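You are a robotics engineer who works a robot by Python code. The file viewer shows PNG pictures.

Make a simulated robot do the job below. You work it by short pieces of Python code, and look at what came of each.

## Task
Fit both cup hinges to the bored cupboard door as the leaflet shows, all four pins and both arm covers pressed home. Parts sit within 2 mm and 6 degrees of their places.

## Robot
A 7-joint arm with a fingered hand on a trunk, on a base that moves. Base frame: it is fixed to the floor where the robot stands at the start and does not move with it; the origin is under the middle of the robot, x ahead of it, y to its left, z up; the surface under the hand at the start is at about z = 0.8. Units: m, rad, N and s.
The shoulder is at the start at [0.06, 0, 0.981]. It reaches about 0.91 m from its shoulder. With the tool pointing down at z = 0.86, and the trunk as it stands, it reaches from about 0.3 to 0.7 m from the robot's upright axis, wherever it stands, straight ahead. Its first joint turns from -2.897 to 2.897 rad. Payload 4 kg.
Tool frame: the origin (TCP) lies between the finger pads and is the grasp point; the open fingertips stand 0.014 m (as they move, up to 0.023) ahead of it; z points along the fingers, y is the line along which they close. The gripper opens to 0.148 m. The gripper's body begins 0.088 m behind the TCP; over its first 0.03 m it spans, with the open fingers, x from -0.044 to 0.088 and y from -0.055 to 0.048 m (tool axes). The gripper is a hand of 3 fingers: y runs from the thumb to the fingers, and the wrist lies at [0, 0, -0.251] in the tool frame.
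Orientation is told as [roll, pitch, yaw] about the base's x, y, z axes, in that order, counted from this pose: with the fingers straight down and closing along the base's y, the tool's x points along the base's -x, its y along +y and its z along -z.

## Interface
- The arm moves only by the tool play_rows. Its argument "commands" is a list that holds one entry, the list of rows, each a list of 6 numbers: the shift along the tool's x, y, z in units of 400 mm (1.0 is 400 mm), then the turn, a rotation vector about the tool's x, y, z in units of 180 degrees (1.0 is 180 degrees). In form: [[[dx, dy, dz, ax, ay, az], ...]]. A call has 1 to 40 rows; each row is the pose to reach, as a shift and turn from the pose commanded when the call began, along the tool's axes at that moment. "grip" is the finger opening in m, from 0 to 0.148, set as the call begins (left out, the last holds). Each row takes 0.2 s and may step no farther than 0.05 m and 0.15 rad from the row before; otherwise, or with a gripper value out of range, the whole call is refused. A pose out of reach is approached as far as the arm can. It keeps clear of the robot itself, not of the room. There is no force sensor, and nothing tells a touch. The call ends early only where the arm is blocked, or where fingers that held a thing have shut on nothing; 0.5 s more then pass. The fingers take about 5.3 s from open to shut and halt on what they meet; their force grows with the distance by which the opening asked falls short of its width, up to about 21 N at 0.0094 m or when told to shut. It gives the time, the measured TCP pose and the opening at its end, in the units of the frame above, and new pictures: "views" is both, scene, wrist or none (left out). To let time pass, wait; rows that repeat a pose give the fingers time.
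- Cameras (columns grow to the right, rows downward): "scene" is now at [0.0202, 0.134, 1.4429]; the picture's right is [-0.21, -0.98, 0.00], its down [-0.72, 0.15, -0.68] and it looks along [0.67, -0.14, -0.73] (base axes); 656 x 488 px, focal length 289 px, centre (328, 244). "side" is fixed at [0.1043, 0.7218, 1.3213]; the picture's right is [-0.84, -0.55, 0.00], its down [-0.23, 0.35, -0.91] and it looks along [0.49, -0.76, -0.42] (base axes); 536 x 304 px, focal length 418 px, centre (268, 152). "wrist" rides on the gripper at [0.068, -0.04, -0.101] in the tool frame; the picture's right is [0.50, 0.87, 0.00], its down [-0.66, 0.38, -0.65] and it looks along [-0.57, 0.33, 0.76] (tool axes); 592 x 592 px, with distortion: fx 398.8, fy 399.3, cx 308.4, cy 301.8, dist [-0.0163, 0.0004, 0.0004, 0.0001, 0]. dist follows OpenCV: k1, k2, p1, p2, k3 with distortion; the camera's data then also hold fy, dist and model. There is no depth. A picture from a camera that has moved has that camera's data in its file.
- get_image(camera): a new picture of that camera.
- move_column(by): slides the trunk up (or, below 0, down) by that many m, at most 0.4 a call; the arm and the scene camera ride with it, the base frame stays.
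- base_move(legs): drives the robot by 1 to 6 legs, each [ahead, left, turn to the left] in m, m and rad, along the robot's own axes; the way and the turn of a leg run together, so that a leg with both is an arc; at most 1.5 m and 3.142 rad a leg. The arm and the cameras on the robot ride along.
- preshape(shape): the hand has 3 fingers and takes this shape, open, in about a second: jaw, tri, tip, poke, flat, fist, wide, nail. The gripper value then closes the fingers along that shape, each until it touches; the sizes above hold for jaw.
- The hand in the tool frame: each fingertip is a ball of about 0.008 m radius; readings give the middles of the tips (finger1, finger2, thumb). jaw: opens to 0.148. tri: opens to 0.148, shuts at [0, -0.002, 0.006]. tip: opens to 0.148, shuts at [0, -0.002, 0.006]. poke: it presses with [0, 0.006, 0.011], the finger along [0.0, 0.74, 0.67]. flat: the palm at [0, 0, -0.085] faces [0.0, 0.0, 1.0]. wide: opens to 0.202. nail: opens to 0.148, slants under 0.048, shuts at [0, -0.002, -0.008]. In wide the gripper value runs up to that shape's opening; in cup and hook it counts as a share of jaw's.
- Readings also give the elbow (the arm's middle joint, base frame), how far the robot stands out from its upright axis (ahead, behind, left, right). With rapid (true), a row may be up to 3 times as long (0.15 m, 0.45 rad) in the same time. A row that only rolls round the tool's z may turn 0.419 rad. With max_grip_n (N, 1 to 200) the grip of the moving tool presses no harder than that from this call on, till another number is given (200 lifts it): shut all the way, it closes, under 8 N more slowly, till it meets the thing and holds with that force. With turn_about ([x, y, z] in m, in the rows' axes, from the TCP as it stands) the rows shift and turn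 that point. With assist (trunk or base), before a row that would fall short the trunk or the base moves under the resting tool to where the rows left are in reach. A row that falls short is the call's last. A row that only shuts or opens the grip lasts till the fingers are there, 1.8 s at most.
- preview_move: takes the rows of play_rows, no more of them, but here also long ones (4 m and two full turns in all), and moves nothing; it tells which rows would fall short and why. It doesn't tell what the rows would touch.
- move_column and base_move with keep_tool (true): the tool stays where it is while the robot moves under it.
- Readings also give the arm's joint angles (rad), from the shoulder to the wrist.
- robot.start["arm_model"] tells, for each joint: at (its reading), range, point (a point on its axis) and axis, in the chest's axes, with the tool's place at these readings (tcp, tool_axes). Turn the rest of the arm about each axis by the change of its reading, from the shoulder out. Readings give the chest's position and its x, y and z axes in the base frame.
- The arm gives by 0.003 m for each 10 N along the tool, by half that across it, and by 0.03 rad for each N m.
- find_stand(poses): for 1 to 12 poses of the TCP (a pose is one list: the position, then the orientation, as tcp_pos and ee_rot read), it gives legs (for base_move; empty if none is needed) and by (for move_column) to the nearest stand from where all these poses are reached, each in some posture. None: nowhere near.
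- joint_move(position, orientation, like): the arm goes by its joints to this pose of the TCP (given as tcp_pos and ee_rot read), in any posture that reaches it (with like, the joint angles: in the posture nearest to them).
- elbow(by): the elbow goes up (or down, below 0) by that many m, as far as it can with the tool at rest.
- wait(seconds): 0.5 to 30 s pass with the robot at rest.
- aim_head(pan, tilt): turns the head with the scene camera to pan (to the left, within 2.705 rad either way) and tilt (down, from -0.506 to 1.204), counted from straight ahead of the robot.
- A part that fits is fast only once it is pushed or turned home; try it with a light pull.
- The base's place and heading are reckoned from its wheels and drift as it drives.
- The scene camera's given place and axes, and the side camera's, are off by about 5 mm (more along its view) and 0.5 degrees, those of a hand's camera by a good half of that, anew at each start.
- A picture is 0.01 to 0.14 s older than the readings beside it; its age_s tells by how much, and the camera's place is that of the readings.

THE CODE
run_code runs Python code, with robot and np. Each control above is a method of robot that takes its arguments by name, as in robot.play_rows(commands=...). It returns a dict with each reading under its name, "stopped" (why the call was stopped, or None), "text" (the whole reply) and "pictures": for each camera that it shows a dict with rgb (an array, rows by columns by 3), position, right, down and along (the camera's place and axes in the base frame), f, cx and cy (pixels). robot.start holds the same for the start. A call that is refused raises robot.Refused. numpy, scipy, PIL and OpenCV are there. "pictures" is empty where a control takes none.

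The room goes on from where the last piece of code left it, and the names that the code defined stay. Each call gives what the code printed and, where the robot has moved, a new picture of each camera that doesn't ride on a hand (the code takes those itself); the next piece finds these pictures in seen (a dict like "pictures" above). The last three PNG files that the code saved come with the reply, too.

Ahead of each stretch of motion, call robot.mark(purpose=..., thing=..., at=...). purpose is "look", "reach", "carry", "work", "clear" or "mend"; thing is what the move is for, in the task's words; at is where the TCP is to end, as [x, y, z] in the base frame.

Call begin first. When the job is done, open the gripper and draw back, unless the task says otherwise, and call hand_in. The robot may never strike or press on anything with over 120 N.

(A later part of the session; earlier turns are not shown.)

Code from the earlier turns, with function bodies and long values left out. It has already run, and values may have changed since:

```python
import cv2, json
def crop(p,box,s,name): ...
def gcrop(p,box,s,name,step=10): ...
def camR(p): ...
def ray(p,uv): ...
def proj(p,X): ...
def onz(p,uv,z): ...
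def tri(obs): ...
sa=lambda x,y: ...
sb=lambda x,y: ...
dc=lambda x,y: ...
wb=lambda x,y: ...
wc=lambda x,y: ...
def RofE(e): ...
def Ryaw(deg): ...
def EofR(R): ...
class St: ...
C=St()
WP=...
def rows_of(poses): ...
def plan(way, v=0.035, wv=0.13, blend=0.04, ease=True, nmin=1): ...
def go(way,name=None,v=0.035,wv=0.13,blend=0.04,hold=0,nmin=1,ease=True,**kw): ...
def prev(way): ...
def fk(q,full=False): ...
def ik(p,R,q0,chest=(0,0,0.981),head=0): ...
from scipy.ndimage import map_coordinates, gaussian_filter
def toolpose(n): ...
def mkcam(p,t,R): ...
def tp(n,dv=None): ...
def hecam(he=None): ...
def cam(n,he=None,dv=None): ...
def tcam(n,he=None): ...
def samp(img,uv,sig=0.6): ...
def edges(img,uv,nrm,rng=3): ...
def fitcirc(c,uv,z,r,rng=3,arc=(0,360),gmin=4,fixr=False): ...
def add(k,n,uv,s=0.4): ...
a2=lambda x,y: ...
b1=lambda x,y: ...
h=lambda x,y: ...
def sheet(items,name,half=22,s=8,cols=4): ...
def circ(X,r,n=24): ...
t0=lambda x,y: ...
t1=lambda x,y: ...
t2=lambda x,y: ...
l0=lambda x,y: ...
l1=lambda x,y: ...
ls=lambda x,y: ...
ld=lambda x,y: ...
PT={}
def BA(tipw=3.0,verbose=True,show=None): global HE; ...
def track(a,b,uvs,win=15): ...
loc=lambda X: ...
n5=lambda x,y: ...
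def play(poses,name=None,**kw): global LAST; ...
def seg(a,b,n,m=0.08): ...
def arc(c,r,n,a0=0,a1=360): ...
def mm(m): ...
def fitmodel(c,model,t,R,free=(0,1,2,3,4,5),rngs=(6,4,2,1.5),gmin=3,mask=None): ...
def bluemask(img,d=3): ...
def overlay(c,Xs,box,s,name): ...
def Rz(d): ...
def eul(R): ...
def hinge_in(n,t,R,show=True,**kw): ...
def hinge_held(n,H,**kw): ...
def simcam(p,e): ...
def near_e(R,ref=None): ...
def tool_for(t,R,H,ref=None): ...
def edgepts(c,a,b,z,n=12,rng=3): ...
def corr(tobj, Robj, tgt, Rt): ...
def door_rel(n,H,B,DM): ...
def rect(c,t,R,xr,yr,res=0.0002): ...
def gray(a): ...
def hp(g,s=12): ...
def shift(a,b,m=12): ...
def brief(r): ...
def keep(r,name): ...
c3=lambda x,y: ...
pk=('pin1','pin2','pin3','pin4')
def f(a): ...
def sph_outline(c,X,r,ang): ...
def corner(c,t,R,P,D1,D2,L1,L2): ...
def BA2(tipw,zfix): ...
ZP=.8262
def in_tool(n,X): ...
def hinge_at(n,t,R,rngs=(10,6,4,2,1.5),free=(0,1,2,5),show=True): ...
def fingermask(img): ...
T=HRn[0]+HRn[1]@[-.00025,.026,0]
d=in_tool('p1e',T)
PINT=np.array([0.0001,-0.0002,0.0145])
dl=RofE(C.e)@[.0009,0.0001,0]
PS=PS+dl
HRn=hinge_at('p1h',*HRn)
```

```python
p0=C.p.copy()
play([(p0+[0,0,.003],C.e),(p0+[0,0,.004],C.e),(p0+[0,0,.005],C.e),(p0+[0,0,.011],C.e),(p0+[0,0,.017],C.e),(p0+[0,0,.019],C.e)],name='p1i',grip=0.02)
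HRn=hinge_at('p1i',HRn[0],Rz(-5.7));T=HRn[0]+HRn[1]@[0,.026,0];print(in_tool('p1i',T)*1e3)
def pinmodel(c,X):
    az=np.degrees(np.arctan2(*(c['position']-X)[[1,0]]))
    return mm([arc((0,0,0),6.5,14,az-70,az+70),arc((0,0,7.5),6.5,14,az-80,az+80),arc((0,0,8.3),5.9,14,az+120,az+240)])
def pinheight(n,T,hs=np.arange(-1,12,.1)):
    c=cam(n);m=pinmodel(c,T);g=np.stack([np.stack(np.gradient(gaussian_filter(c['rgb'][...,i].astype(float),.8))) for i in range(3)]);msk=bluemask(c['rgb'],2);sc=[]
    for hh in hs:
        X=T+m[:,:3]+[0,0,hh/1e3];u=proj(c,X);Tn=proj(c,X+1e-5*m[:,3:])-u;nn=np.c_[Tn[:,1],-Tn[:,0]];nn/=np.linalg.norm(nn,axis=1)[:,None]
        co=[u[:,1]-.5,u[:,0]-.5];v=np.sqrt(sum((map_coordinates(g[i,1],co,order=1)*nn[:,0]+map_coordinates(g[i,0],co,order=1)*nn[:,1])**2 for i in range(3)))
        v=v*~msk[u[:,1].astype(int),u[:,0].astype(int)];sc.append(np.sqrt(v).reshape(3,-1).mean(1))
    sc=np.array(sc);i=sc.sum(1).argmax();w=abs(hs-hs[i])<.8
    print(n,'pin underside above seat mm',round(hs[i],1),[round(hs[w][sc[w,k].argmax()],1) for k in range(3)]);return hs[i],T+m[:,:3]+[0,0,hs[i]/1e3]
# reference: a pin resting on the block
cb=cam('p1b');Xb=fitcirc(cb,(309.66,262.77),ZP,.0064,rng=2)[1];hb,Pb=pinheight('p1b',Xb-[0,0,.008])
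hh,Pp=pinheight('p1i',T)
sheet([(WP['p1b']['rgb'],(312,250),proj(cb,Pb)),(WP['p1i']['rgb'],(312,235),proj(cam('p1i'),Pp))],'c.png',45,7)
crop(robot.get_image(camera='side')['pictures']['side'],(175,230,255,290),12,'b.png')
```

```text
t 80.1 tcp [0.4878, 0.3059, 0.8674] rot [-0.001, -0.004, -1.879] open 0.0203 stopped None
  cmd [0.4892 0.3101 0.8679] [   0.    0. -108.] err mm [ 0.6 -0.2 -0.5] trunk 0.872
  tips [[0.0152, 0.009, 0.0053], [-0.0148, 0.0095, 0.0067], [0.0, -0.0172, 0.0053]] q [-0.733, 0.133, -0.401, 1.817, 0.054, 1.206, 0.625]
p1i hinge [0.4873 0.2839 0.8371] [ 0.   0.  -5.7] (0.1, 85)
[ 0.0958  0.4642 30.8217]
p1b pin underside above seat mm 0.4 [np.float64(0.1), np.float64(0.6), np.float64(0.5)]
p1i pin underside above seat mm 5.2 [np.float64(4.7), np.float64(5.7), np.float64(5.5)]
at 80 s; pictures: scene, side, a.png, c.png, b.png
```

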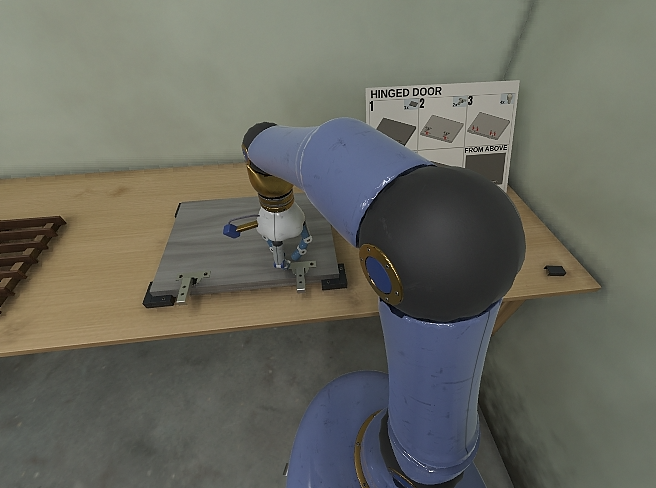

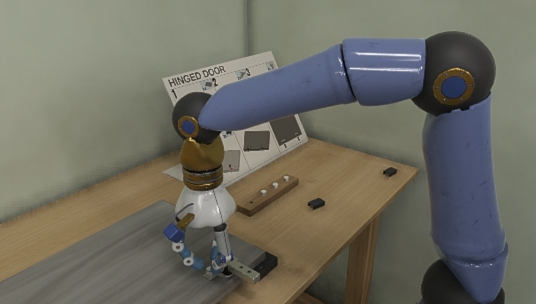

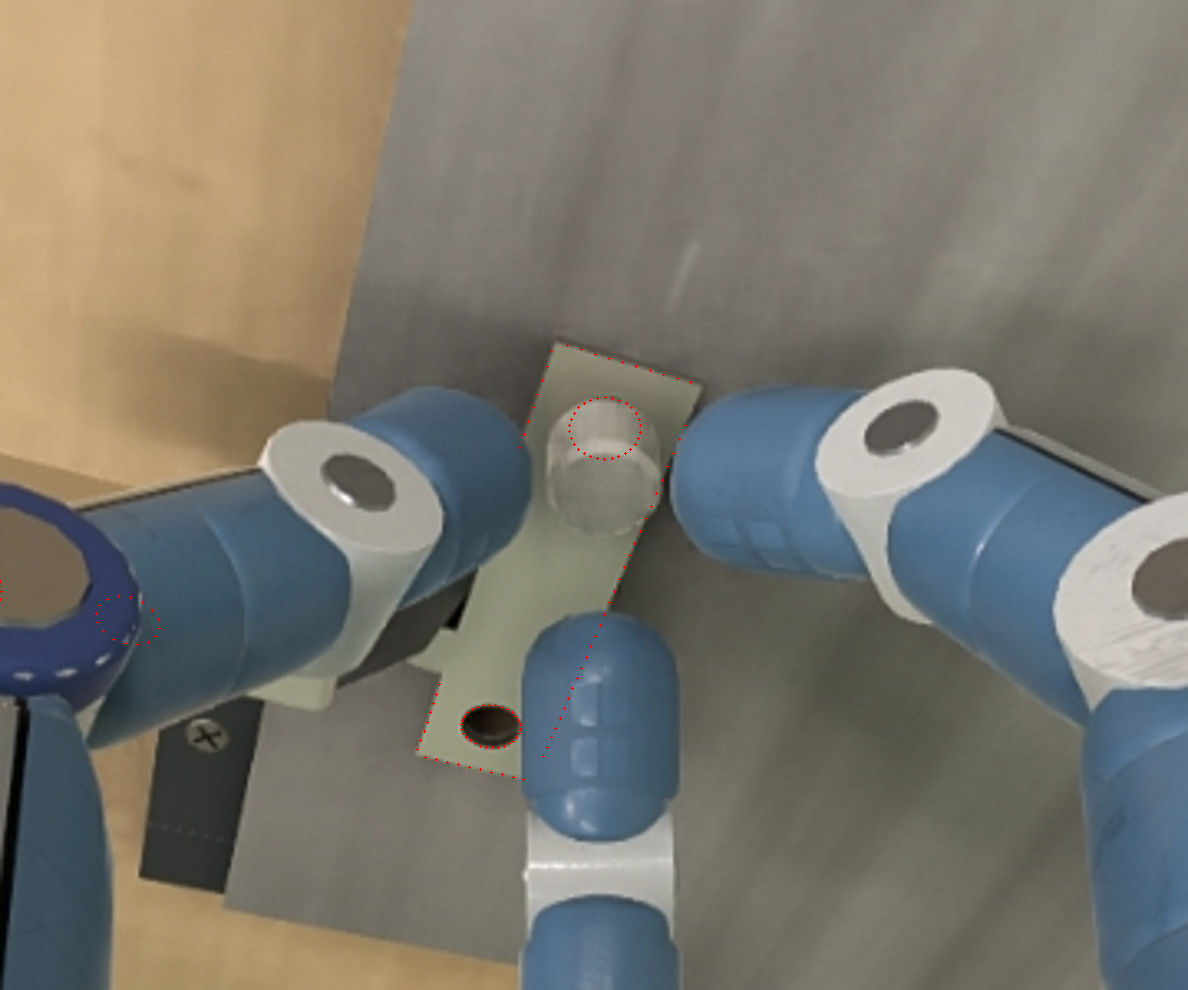

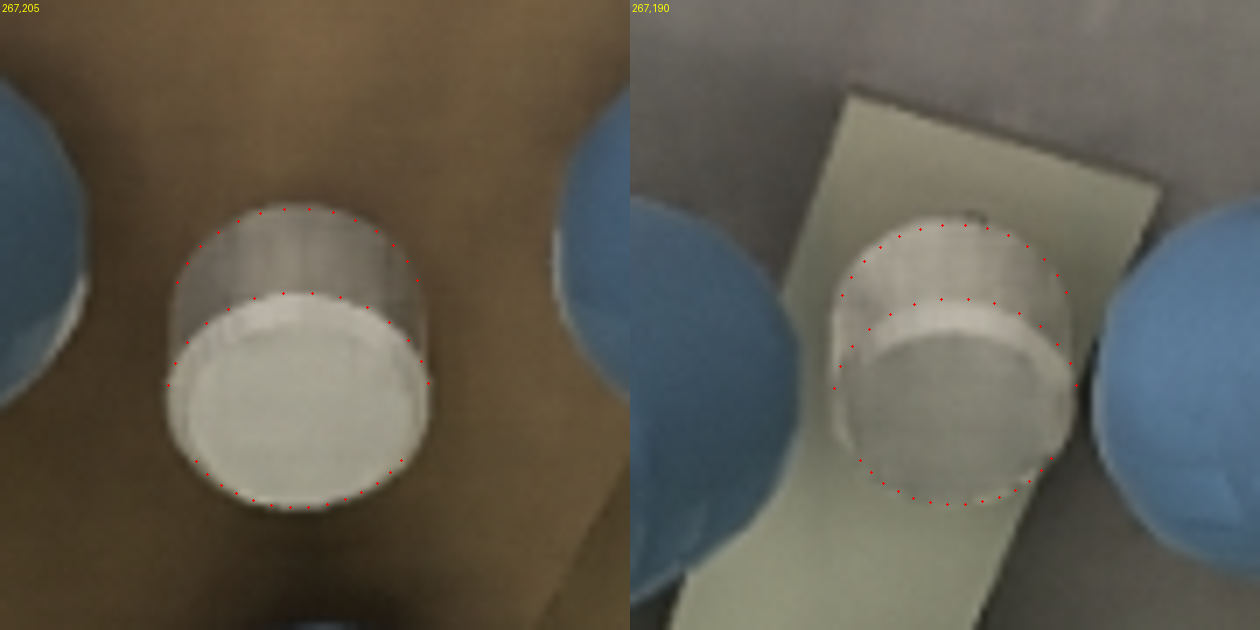

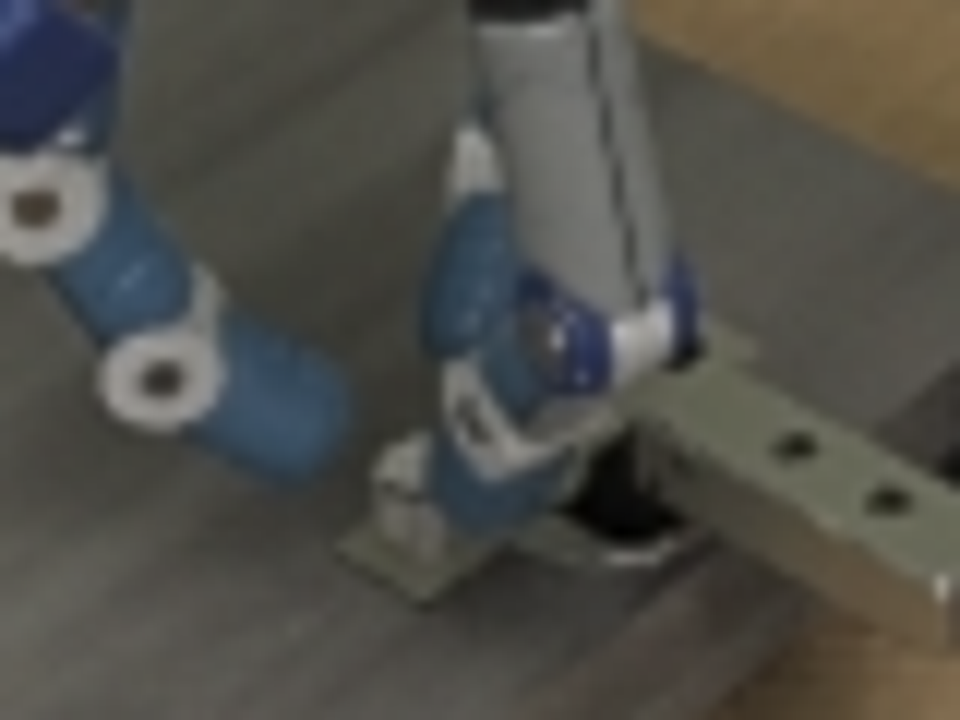

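```python
P_up=C.p.copy();p0=C.p+RofE(C.e)@[0,.0003,0]
play([(p0,C.e)]*4+[(p0-[0,0,d],C.e) for d in np.linspace(.0025,.017,7)]+[(p0-[0,0,.017],C.e)],name='p1j',grip=0.0,max_grip_n=200)
HRj=hinge_at('p1j',HRn[0],Rz(-5.7));T=HRj[0]+HRj[1]@[0,.026,0];print(in_tool('p1j',T)*1e3)
sheet([(WP[n]['rgb'],(312,245),[]) for n in ('p1i','p1j')],'c.png',45,7)
crop(robot.get_image(camera='side')['pictures']['side'],(175,230,255,290),12,'b.png')
```

```text
t 83.5 tcp [0.488, 0.3061, 0.8599] rot [0.004, 0.0, -1.88] open 0.0001 stopped None
  cmd [0.4895 0.31   0.8509] [   0.    0. -108.] err mm [0.5 0.1 9. ] trunk 0.8718
  tips [[0.0063, 0.0038, 0.006], [-0.0054, 0.0042, 0.0054], [0.0008, -0.0062, 0.0054]] q [-0.728, 0.141, -0.4, 1.838, 0.058, 1.171, 0.621]
p1j hinge [0.4867 0.2839 0.8372] [ 0.    0.   -5.64] (0.09, 55)
[-0.1767 -0.5911 22.1408]
at 84 s; pictures: scene, side, a.png, c.png, b.png
```

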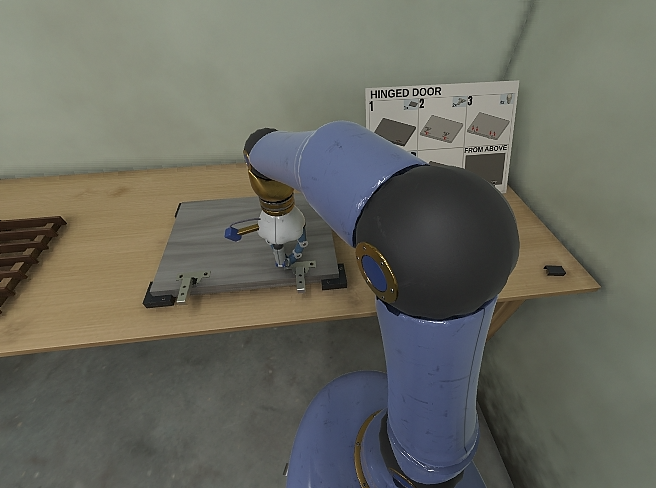

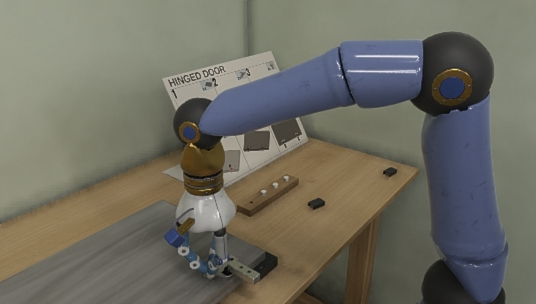

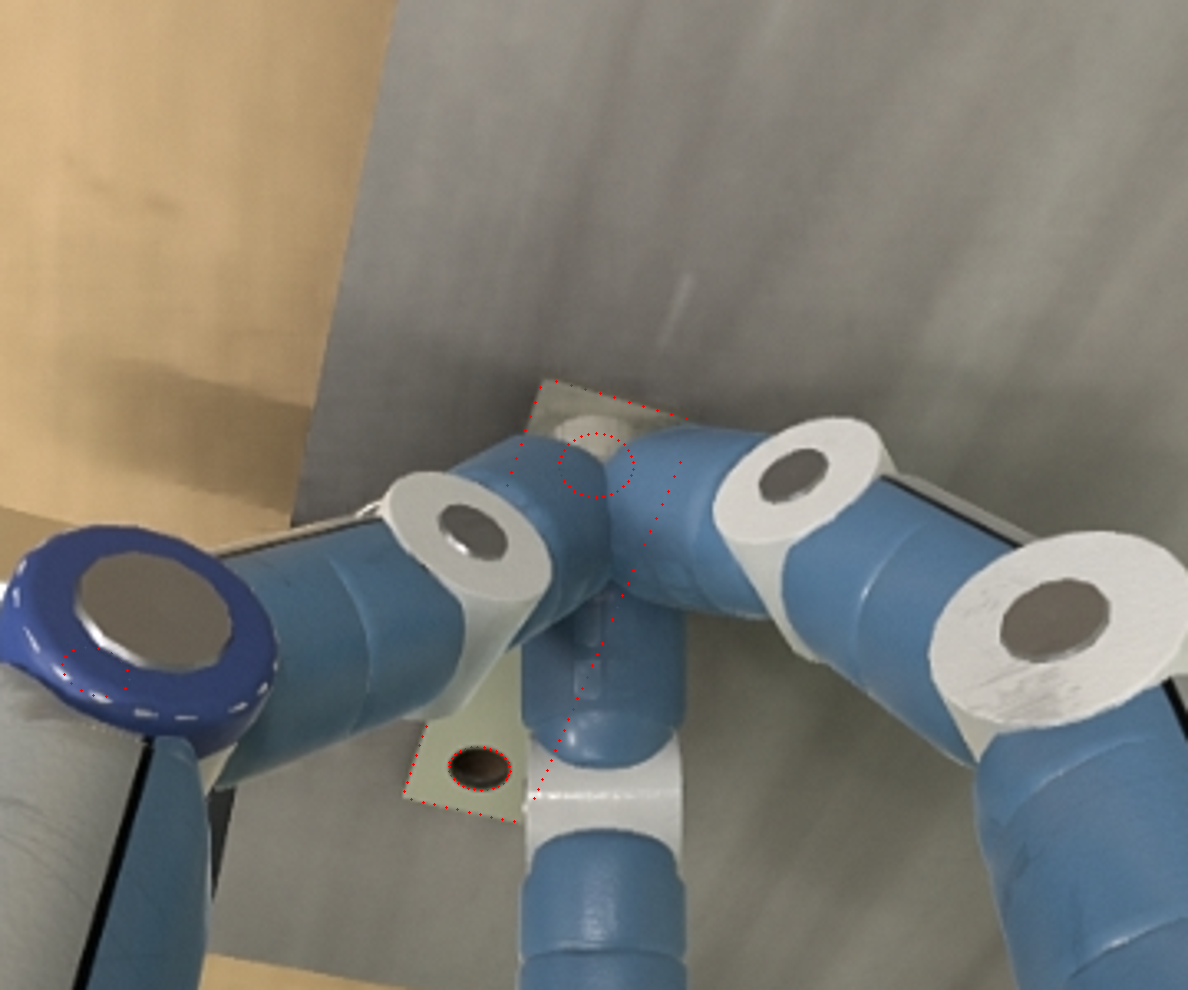

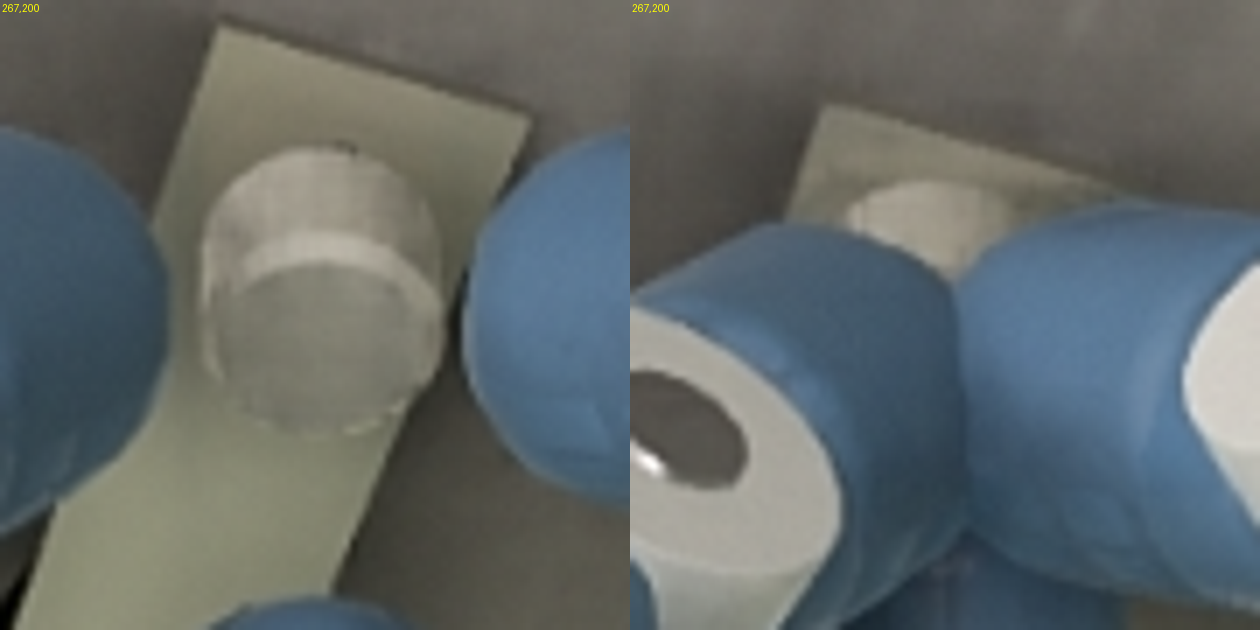

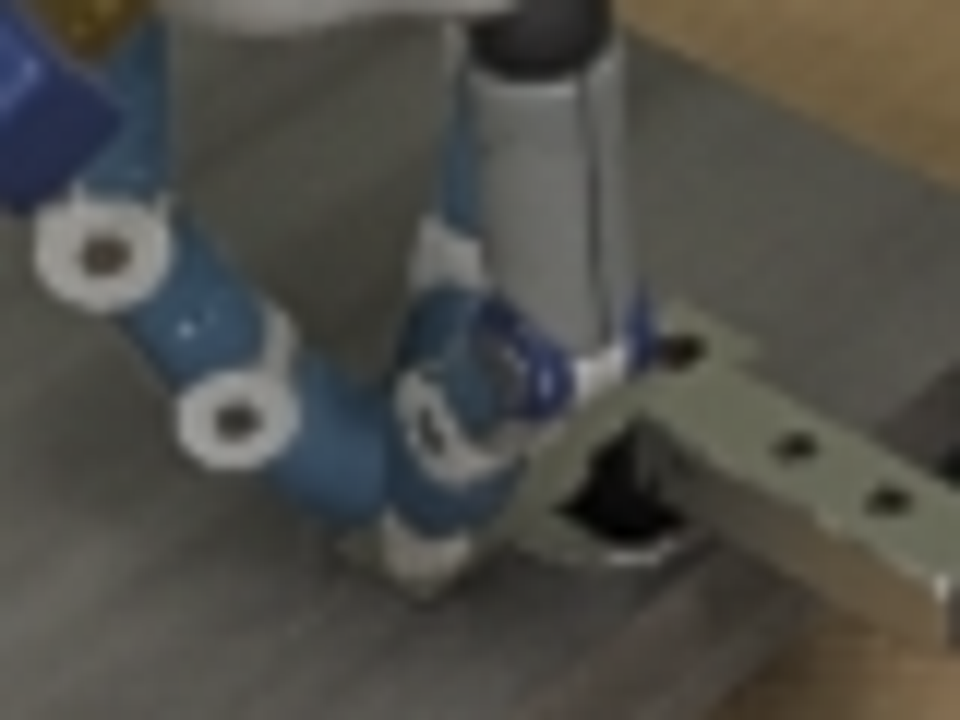

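```python
def pingap(n,T,half=25):
    c=cam(n);az=np.degrees(np.arctan2(*(c['position']-T)[[1,0]]));m=mm([arc((0,0,0),6.5,12,az-half,az+half)]);hs=np.arange(-1.5,6,.1)
    S=samp(c['rgb'],np.array([proj(c,T+m[:,:3]+[0,0,x/1e3]) for x in hs]));g=np.linalg.norm(np.gradient(S.mean(1),axis=0),axis=1)
    print(n,'gap under head mm',round(hs[g.argmax()],1));return hs[g.argmax()]
pingap('p1j',T)
play([(C.p-[0,0,d],C.e) for d in (.0015,.003,.003)],name='p1k')
HRj=hinge_at('p1k',HRn[0],Rz(-5.7));T=HRj[0]+HRj[1]@[0,.026,0];print(in_tool('p1k',T)*1e3);pingap('p1k',T)
sheet([(WP[n]['rgb'],(312,230),[]) for n in ('p1j','p1k')],'c.png',30,10)
```

```text
p1j gap under head mm -0.2
t 84.2 tcp [0.488, 0.3062, 0.8598] rot [0.004, 0.002, -1.879] open 0.0001 stopped None
  cmd [0.4895 0.31   0.8479] [   0.    0. -108.] err mm [ 0.5  0.2 11.9] trunk 0.8719
  tips [[0.0063, 0.0038, 0.006], [-0.0066, 0.0023, 0.0063], [0.0008, -0.0062, 0.0054]] q [-0.728, 0.143, -0.398, 1.838, 0.058, 1.171, 0.62]
p1k hinge [0.4867 0.2839 0.8371] [ 0.    0.   -5.61] (0.09, 53)
[-0.3686 -0.5393 22.1263]
p1k gap under head mm -0.5
at 84 s; pictures: scene, side, a.png, c.png
```

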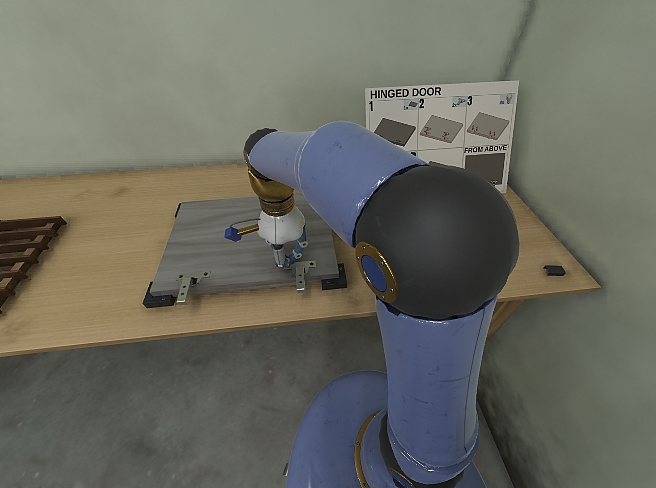

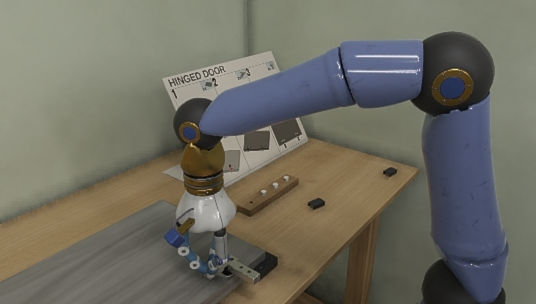

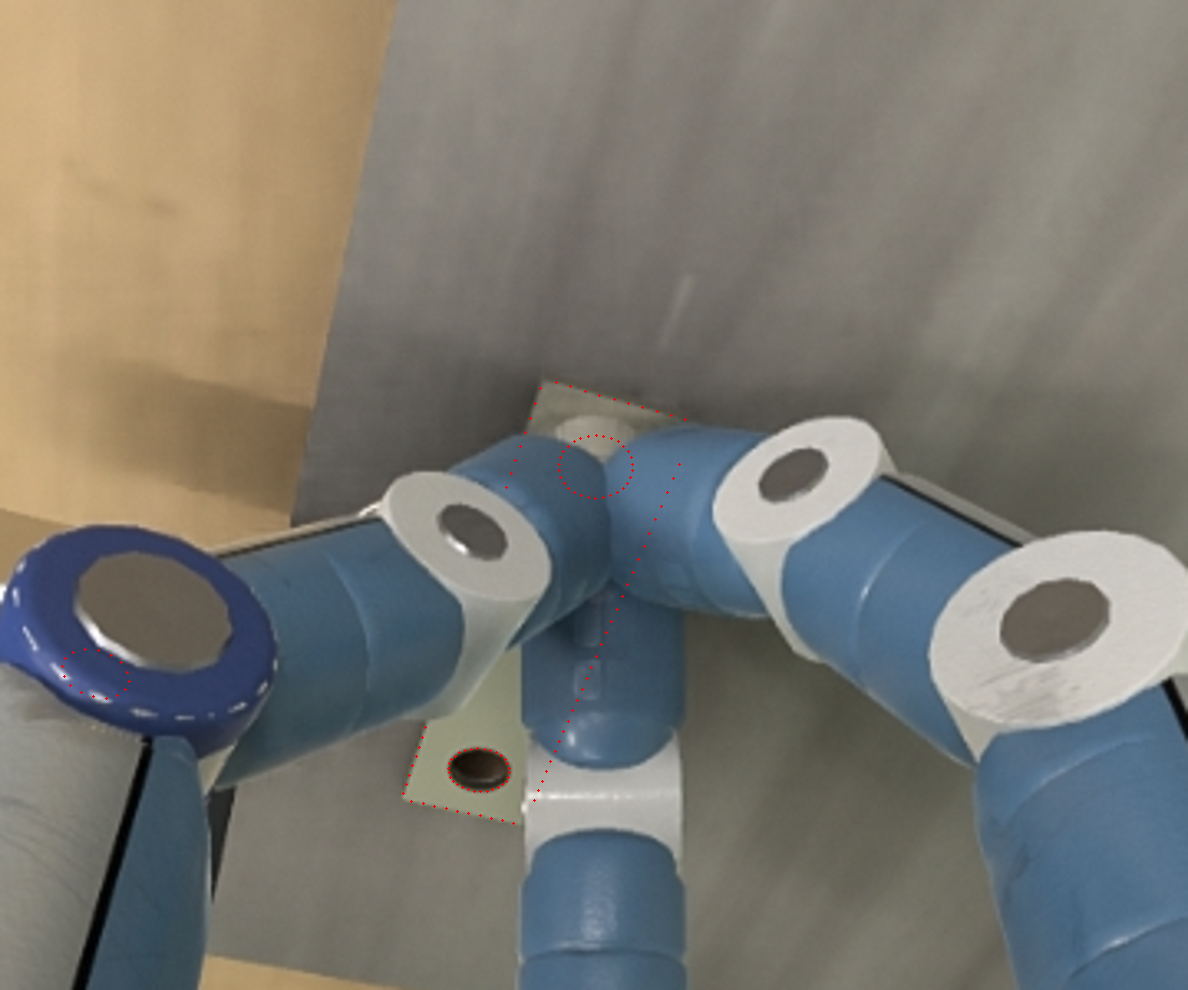

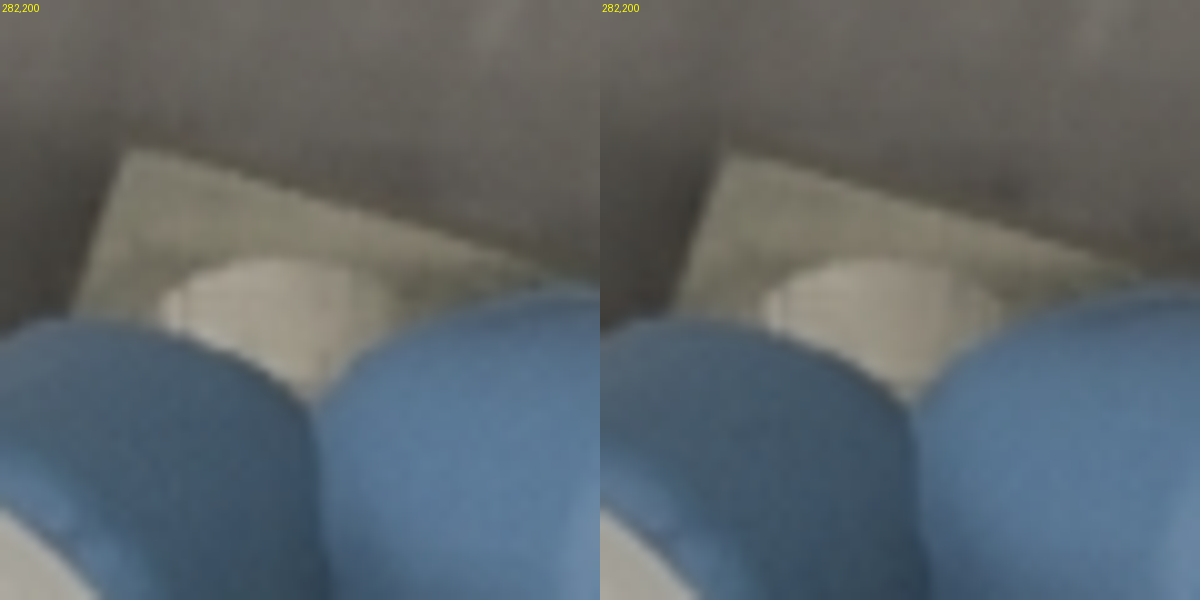

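```python
x,y=P_up[0]+.0003,P_up[1]
zs=lambda L:[((x,y,z),C.e) for z in L]
play(zs([.853,.859,.8625]))
play(zs([.8625,.8625,.8625,.860,.856,.853,.852]),name='p1l',grip=0.021)
HRj=hinge_at('p1l',HRn[0],Rz(-5.7),show=False);T=HRj[0]+HRj[1]@[0,.026,0];print(in_tool('p1l',T)*1e3);pingap('p1l',T);pinheight('p1l',T)
play(zs([.852]*3),grip=0.0,max_grip_n=6)
play(zs([.8532,.8545,.8545]),name='p1m')
HRj=hinge_at('p1m',HRn[0],Rz(-5.7));T=HRj[0]+HRj[1]@[0,.026,0];print(in_tool('p1m',T)*1e3);pingap('p1m',T,15)
sheet([(WP[n]['rgb'],(312,245),[]) for n in ('p1l','p1m')],'c.png',45,7)
```

```text
t 85.1 tcp [0.4883, 0.3064, 0.8603] rot [-0.001, -0.005, -1.878] open 0.0001 stopped None
  cmd [0.4895 0.3101 0.8625] [   0.    0. -108.] err mm [ 0.8  0.3 -2.2] trunk 0.8715
  tips [[0.0066, 0.0031, 0.0061], [-0.0066, 0.0023, 0.0063], [0.0008, -0.0062, 0.0054]] q [-0.726, 0.143, -0.396, 1.831, 0.056, 1.183, 0.621]
t 87.5 tcp [0.4884, 0.3051, 0.852] rot [-0.001, -0.003, -1.878] open 0.0203 stopped None
  cmd [0.4895 0.3101 0.852 ] [   0.    0. -108.] err mm [ 0.9 -1.   0. ] trunk 0.872
  tips [[0.0154, 0.0088, 0.0059], [-0.0163, 0.0086, 0.0064], [-0.0002, -0.0183, 0.0063]] q [-0.723, 0.15, -0.394, 1.848, 0.061, 1.159, 0.618]
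p1l hinge [0.4867 0.2834 0.8368] [ 0.    0.   -5.72] (0.1, 78)
[-0.7095 -0.5537 15.6966]
p1l gap under head mm -0.7
p1l pin underside above seat mm -0.4 [np.float64(-0.8), np.float64(-0.1), np.float64(-0.1)]
t 88.8 tcp [0.4881, 0.3049, 0.8522] rot [-0.001, -0.003, -1.878] open 0.0081 stopped None
  cmd [0.4895 0.3101 0.852 ] [   0.    0. -108.] err mm [ 0.6 -1.2  0.2] trunk 0.872
  tips [[0.0101, 0.0054, 0.0061], [-0.0089, 0.0048, 0.006], [-0.0002, -0.0127, 0.0062]] q [-0.723, 0.148, -0.394, 1.848, 0.061, 1.161, 0.618]
t 89.9 tcp [0.4897, 0.3042, 0.8543] rot [-0.001, -0.003, -1.878] open 0.0074 stopped None
  cmd [0.4895 0.3101 0.8545] [   0.    0. -108.] err mm [ 2.2 -1.9 -0.2] trunk 0.8719
  tips [[0.0087, 0.0041, 0.0039], [-0.0081, 0.0047, 0.0053], [0.0001, -0.0108, 0.0047]] q [-0.723, 0.147, -0.394, 1.843, 0.059, 1.168, 0.62]
p1m hinge [0.4879 0.2827 0.8363] [ 0.    0.   -5.48] (0.1, 51)
[-0.0537 -0.4831 18.2268]
p1m gap under head mm -0.6
at 90 s; pictures: scene, side, a.png, c.png
```

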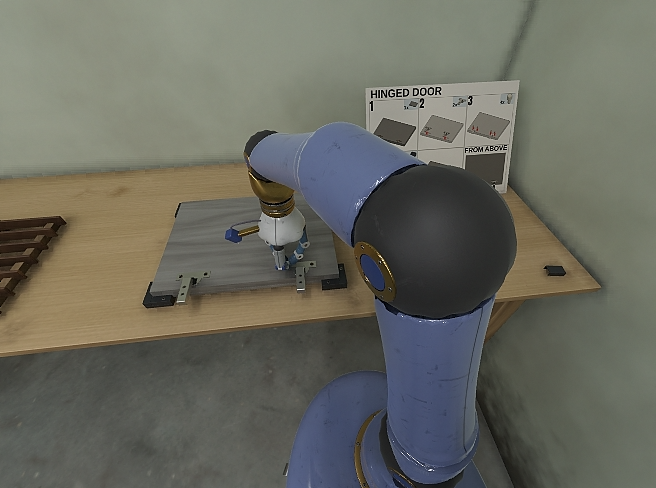

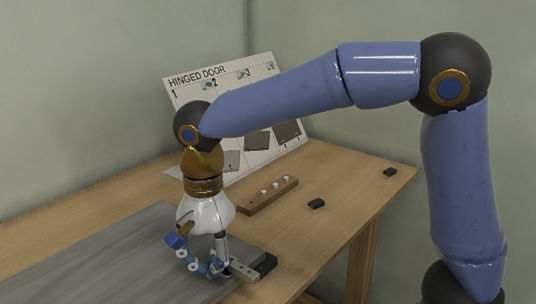

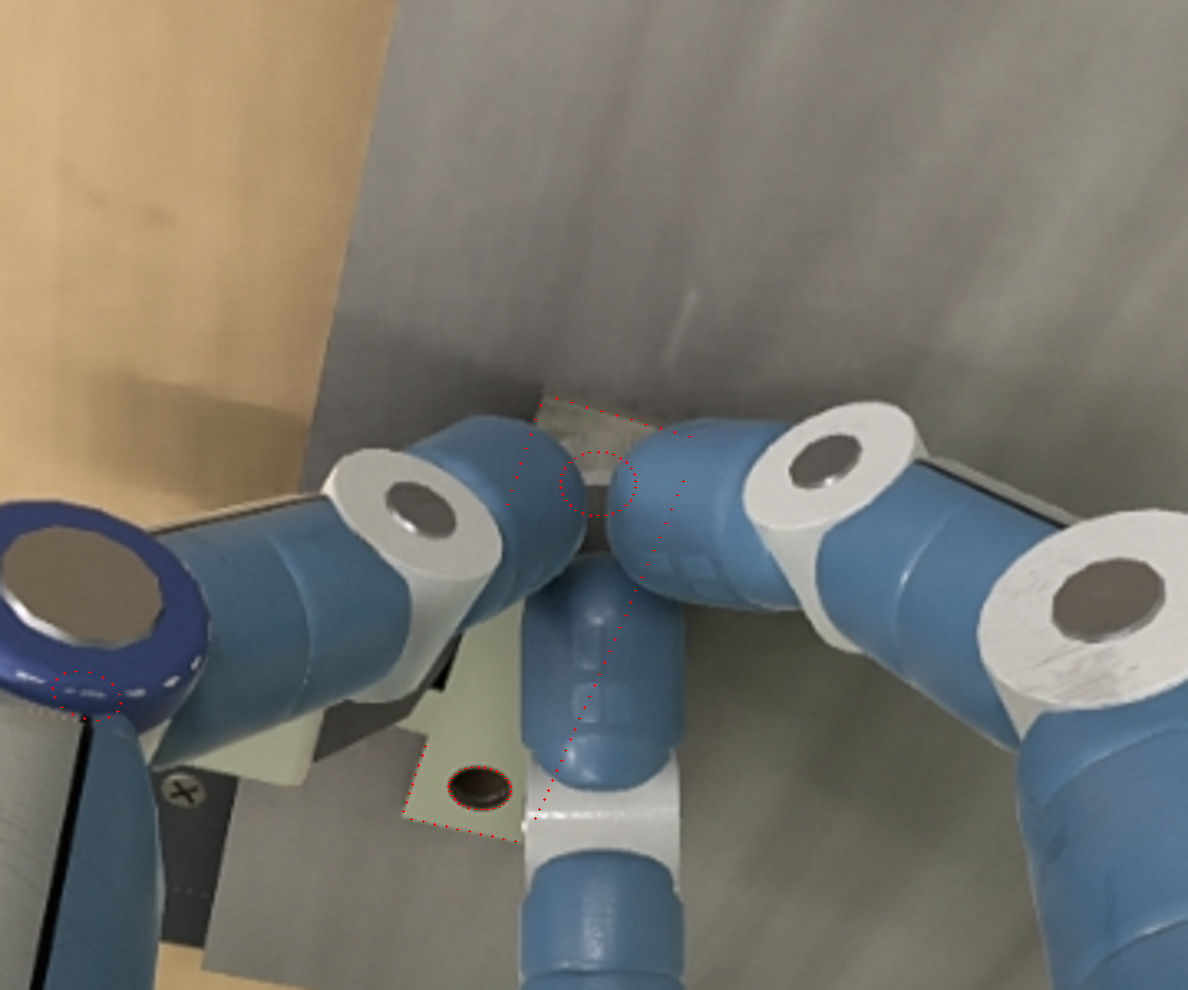

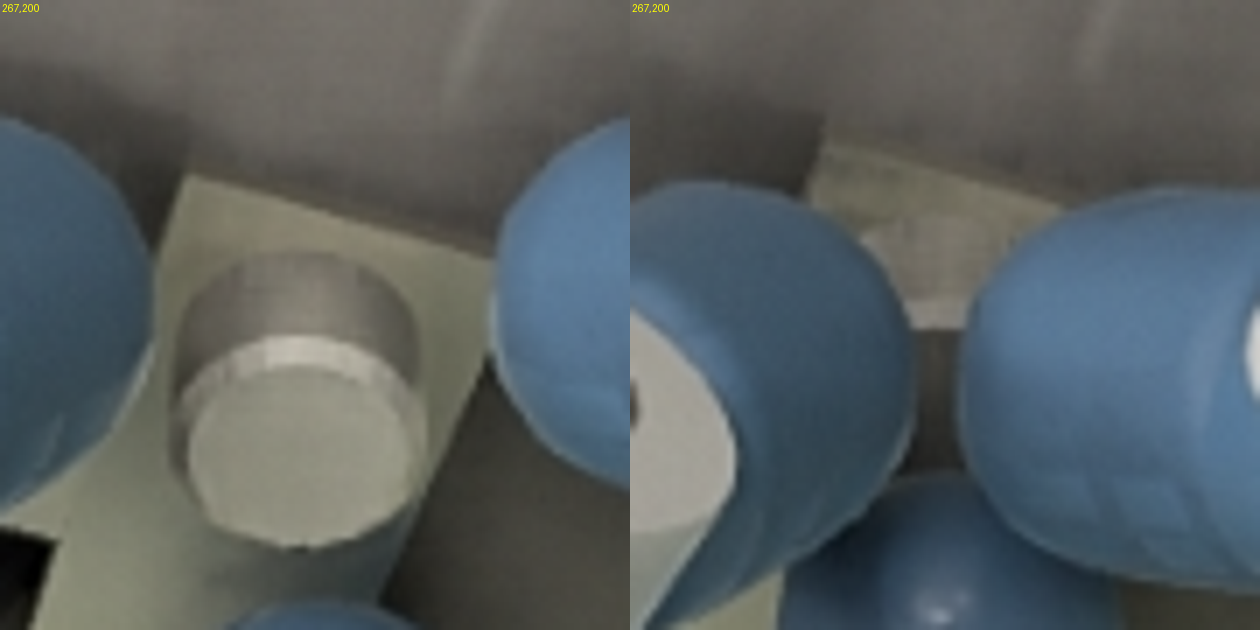

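```python
HRn=(np.array([0.4869,0.2838,0.8367]),Rz(-5.7))
PINW={k:PT[k]+[.0022,.0016,0] for k in pk}
def see_pin(n,k):
    c=cam(n);X=PINW[k]
    # coarse search on the head's outline, then a circle fit
    az=np.degrees(np.arctan2(*(c['position']-X)[[1,0]]));m=mm([arc((0,0,-8),6.5,14,az-70,az+70),arc((0,0,0),6.5,14,az-80,az+80),arc((0,0,0),6.5,14,az+95,az+265)])
    t,R,q=fitmodel(c,m,X,np.eye(3),free=(0,1),rngs=(6,4,2,1.5),mask=bluemask(c['rgb'],2))
    o=fitcirc(c,proj(c,t),ZP,.0064,rng=1.5);print(n,k,t,q,o[1],round(o[2]*1e3,2),'tool',in_tool(n,o[1])*1e3)
    overlay(c,[circ(o[1],o[2])],(222,180,402,330),5,'a.png');return o[1]
robot.mark(purpose='clear',thing='first pin',at=[x,y,0.885])
X=PINW['pin2']
play([(C.p,C.e)],grip=0.022)
robot.mark(purpose='reach',thing='second pin',at=[X[0],X[1],0.832])
go([((x+.003,y,0.888),-108),((X[0]-.004,X[1]+.012,0.885),-84),((X[0],X[1],0.853),-84)],name='p2a',v=0.035,grip=0.028,blend=0.02,hold=1)
X=see_pin('p2a','pin2')
crop(WP['p2a'],(0,0,592,592),1.5,'b.png')
```

```text
t 91.2 tcp [0.4886, 0.3051, 0.8542] rot [-0.001, -0.003, -1.878] open 0.0231 stopped None
  cmd [0.4895 0.3101 0.8545] [   0.    0. -108.] err mm [ 1.1 -1.  -0.3] trunk 0.8718
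  tips [[0.0157, 0.0095, 0.0057], [-0.0163, 0.0099, 0.0064], [-0.0006, -0.019, 0.0059]] q [-0.723, 0.147, -0.394, 1.845, 0.059, 1.166, 0.618]
t 94.3 tcp [0.5778, 0.0081, 0.8556] rot [0.0, -0.006, -1.465] open 0.0285 stopped None
  cmd [0.5785 0.0118 0.853 ] [  0.   0. -84.] err mm [1.3 0.3 2.6] trunk 0.8719
  tips [[0.0191, 0.0107, 0.0058], [-0.0192, 0.0112, 0.0059], [-0.0002, -0.0219, 0.0066]] q [-0.093, 0.447, -0.592, 1.487, 0.25, 1.281, -0.63]
p2a pin2 [0.5774 0.0128 0.8262] (0.1, 41) [0.5774 0.0128 0.8262] 6.45 tool [ 1.1427 -0.997  27.9545]
at 94 s; pictures: scene, side, a.png, b.png
```

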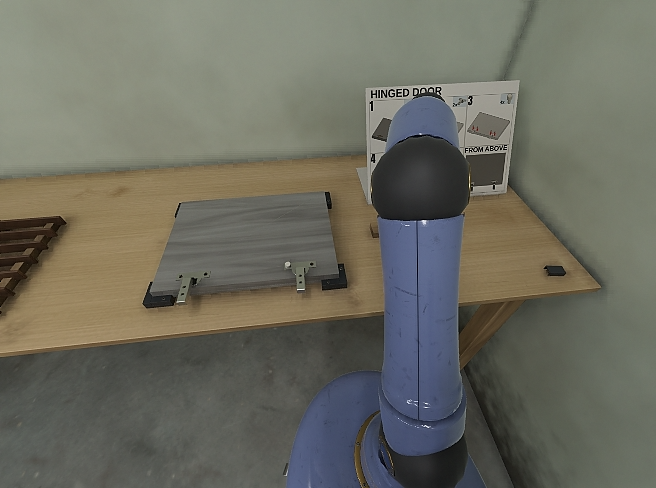

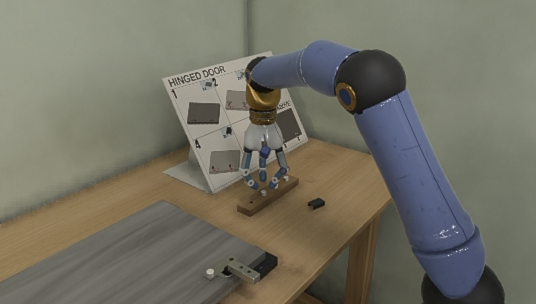

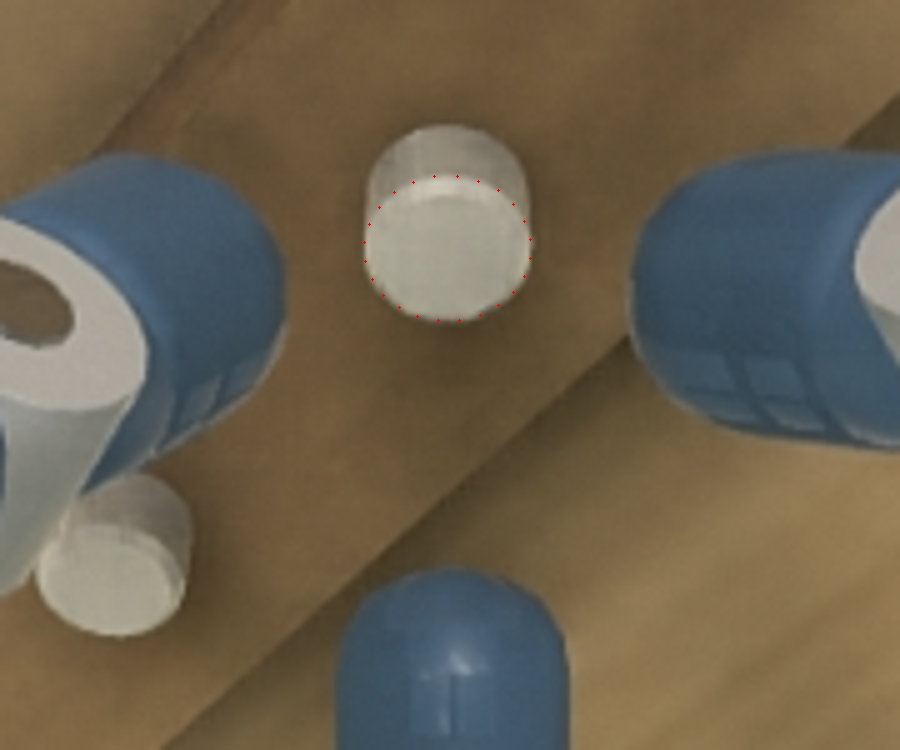

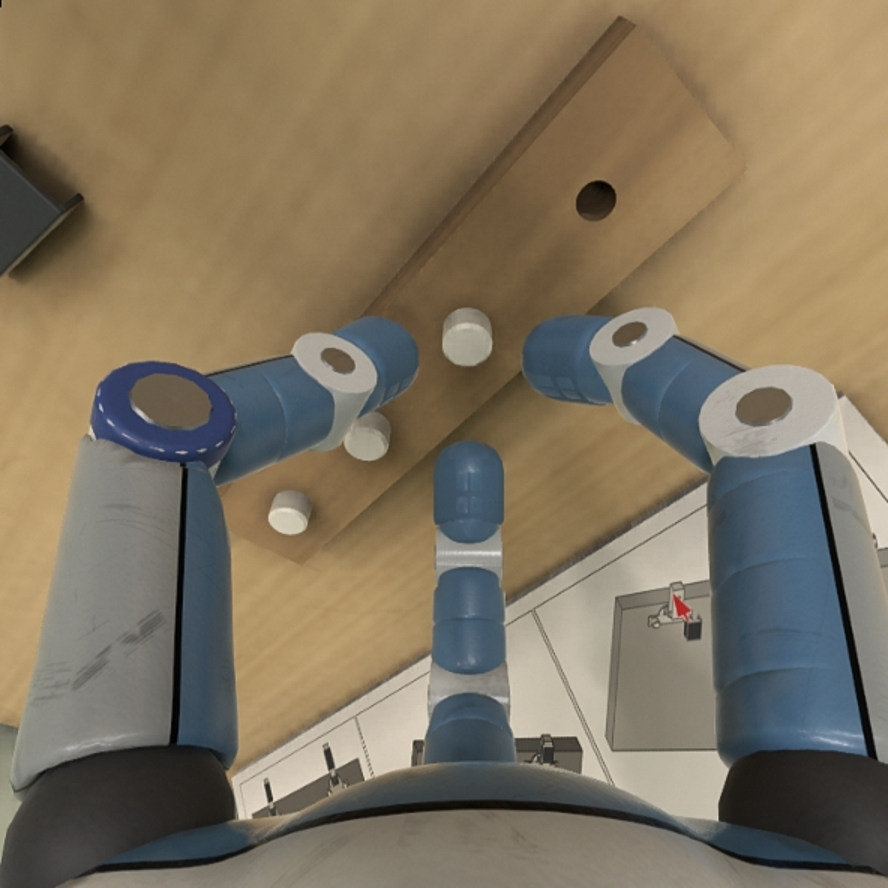

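```python
def see_row(n,k,gone):
    c=cam(n);X=see_pin(n,k);ms=[]
    for j in pk:
        d=(PT[j]-PT[k])*1e3;d[2]=0
        ms.append(arc(d-[0,0,8.0],4.55,30) if j in gone else arc(d,6.47,36))
    m=mm(ms);t,R,q=fitmodel(c,m,X,np.eye(3),free=(0,1,2,5),rngs=(2,1.5,1.5),mask=fingermask2(c['rgb']))
    X=onz(c,proj(c,X),t[2]);print(n,'row',t,eul(R),q,'pin in tool',in_tool(n,X)*1e3)
    overlay(c,[t+m[:,:3]@R.T],(130,20,560,400),2.5,'a.png');return X
def fingermask2(img):
    m=bluemask(img,3).astype('uint8')
    cv2.fillPoly(m,[np.array([(0,592),(55,250),(120,238),(165,245),(192,228),(225,220),(254,250),(240,285),(222,304),(178,325),(170,500)]),np.array([(592,592),(575,275),(520,240),(470,235),(445,205),(410,203),(388,235),(412,288),(460,320),(470,500)])],1);m[495:]=1;return m>0
X=see_row('p2a','pin2',['pin1'])
G=C.p+X-tp('p2a')[0]+[0,0,.0057]
go([(G+[0,0,.013],-84),(G,-84)],name='p2b',v=0.008,blend=0.005,hold=1)
X=see_row('p2b','pin2',['pin1'])
see_row('p1b','pin1',[]);
```

```text
p2a pin2 [0.5774 0.0128 0.8262] (0.1, 41) [0.5774 0.0128 0.8262] 6.45 tool [ 1.1427 -0.997  27.9545]
p2a row [0.5774 0.0128 0.8263] [ 0.    0.   -0.05] (0.11, 129) pin in tool [ 1.1711 -1.0139 27.8992]
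t 95.7 tcp [0.5778, 0.0085, 0.8326] rot [0.002, -0.006, -1.465] open 0.0289 stopped None
  cmd [0.5774 0.0128 0.8308] [  0.   0. -84.] err mm [ 2.4 -0.3  1.8] trunk 0.872
  tips [[0.0191, 0.0107, 0.0058], [-0.0192, 0.0112, 0.0059], [-0.0002, -0.0219, 0.0066]] q [-0.094, 0.457, -0.583, 1.541, 0.257, 1.218, -0.635]
p2b pin2 [0.5783 0.0126 0.8262] (0.11, 42) [0.5782 0.0127 0.8262] 6.46 tool [-0.1843 -0.3061  6.3393]
p2b row [0.5784 0.0124 0.8258] [0.   0.   0.03] (0.1, 125) pin in tool [-0.4082 -0.1732  6.6975]
p1b pin1 [0.5822 0.0574 0.8262] (0.1, 42) [0.5822 0.0574 0.8262] 6.47 tool [ 0.8388 -1.6556  6.2108]
p1b row [0.5822 0.0574 0.8262] [0.   0.   0.02] (0.1, 143) pin in tool [ 0.8418 -1.6573  6.2061]
at 96 s; pictures: scene, side, a.png
```

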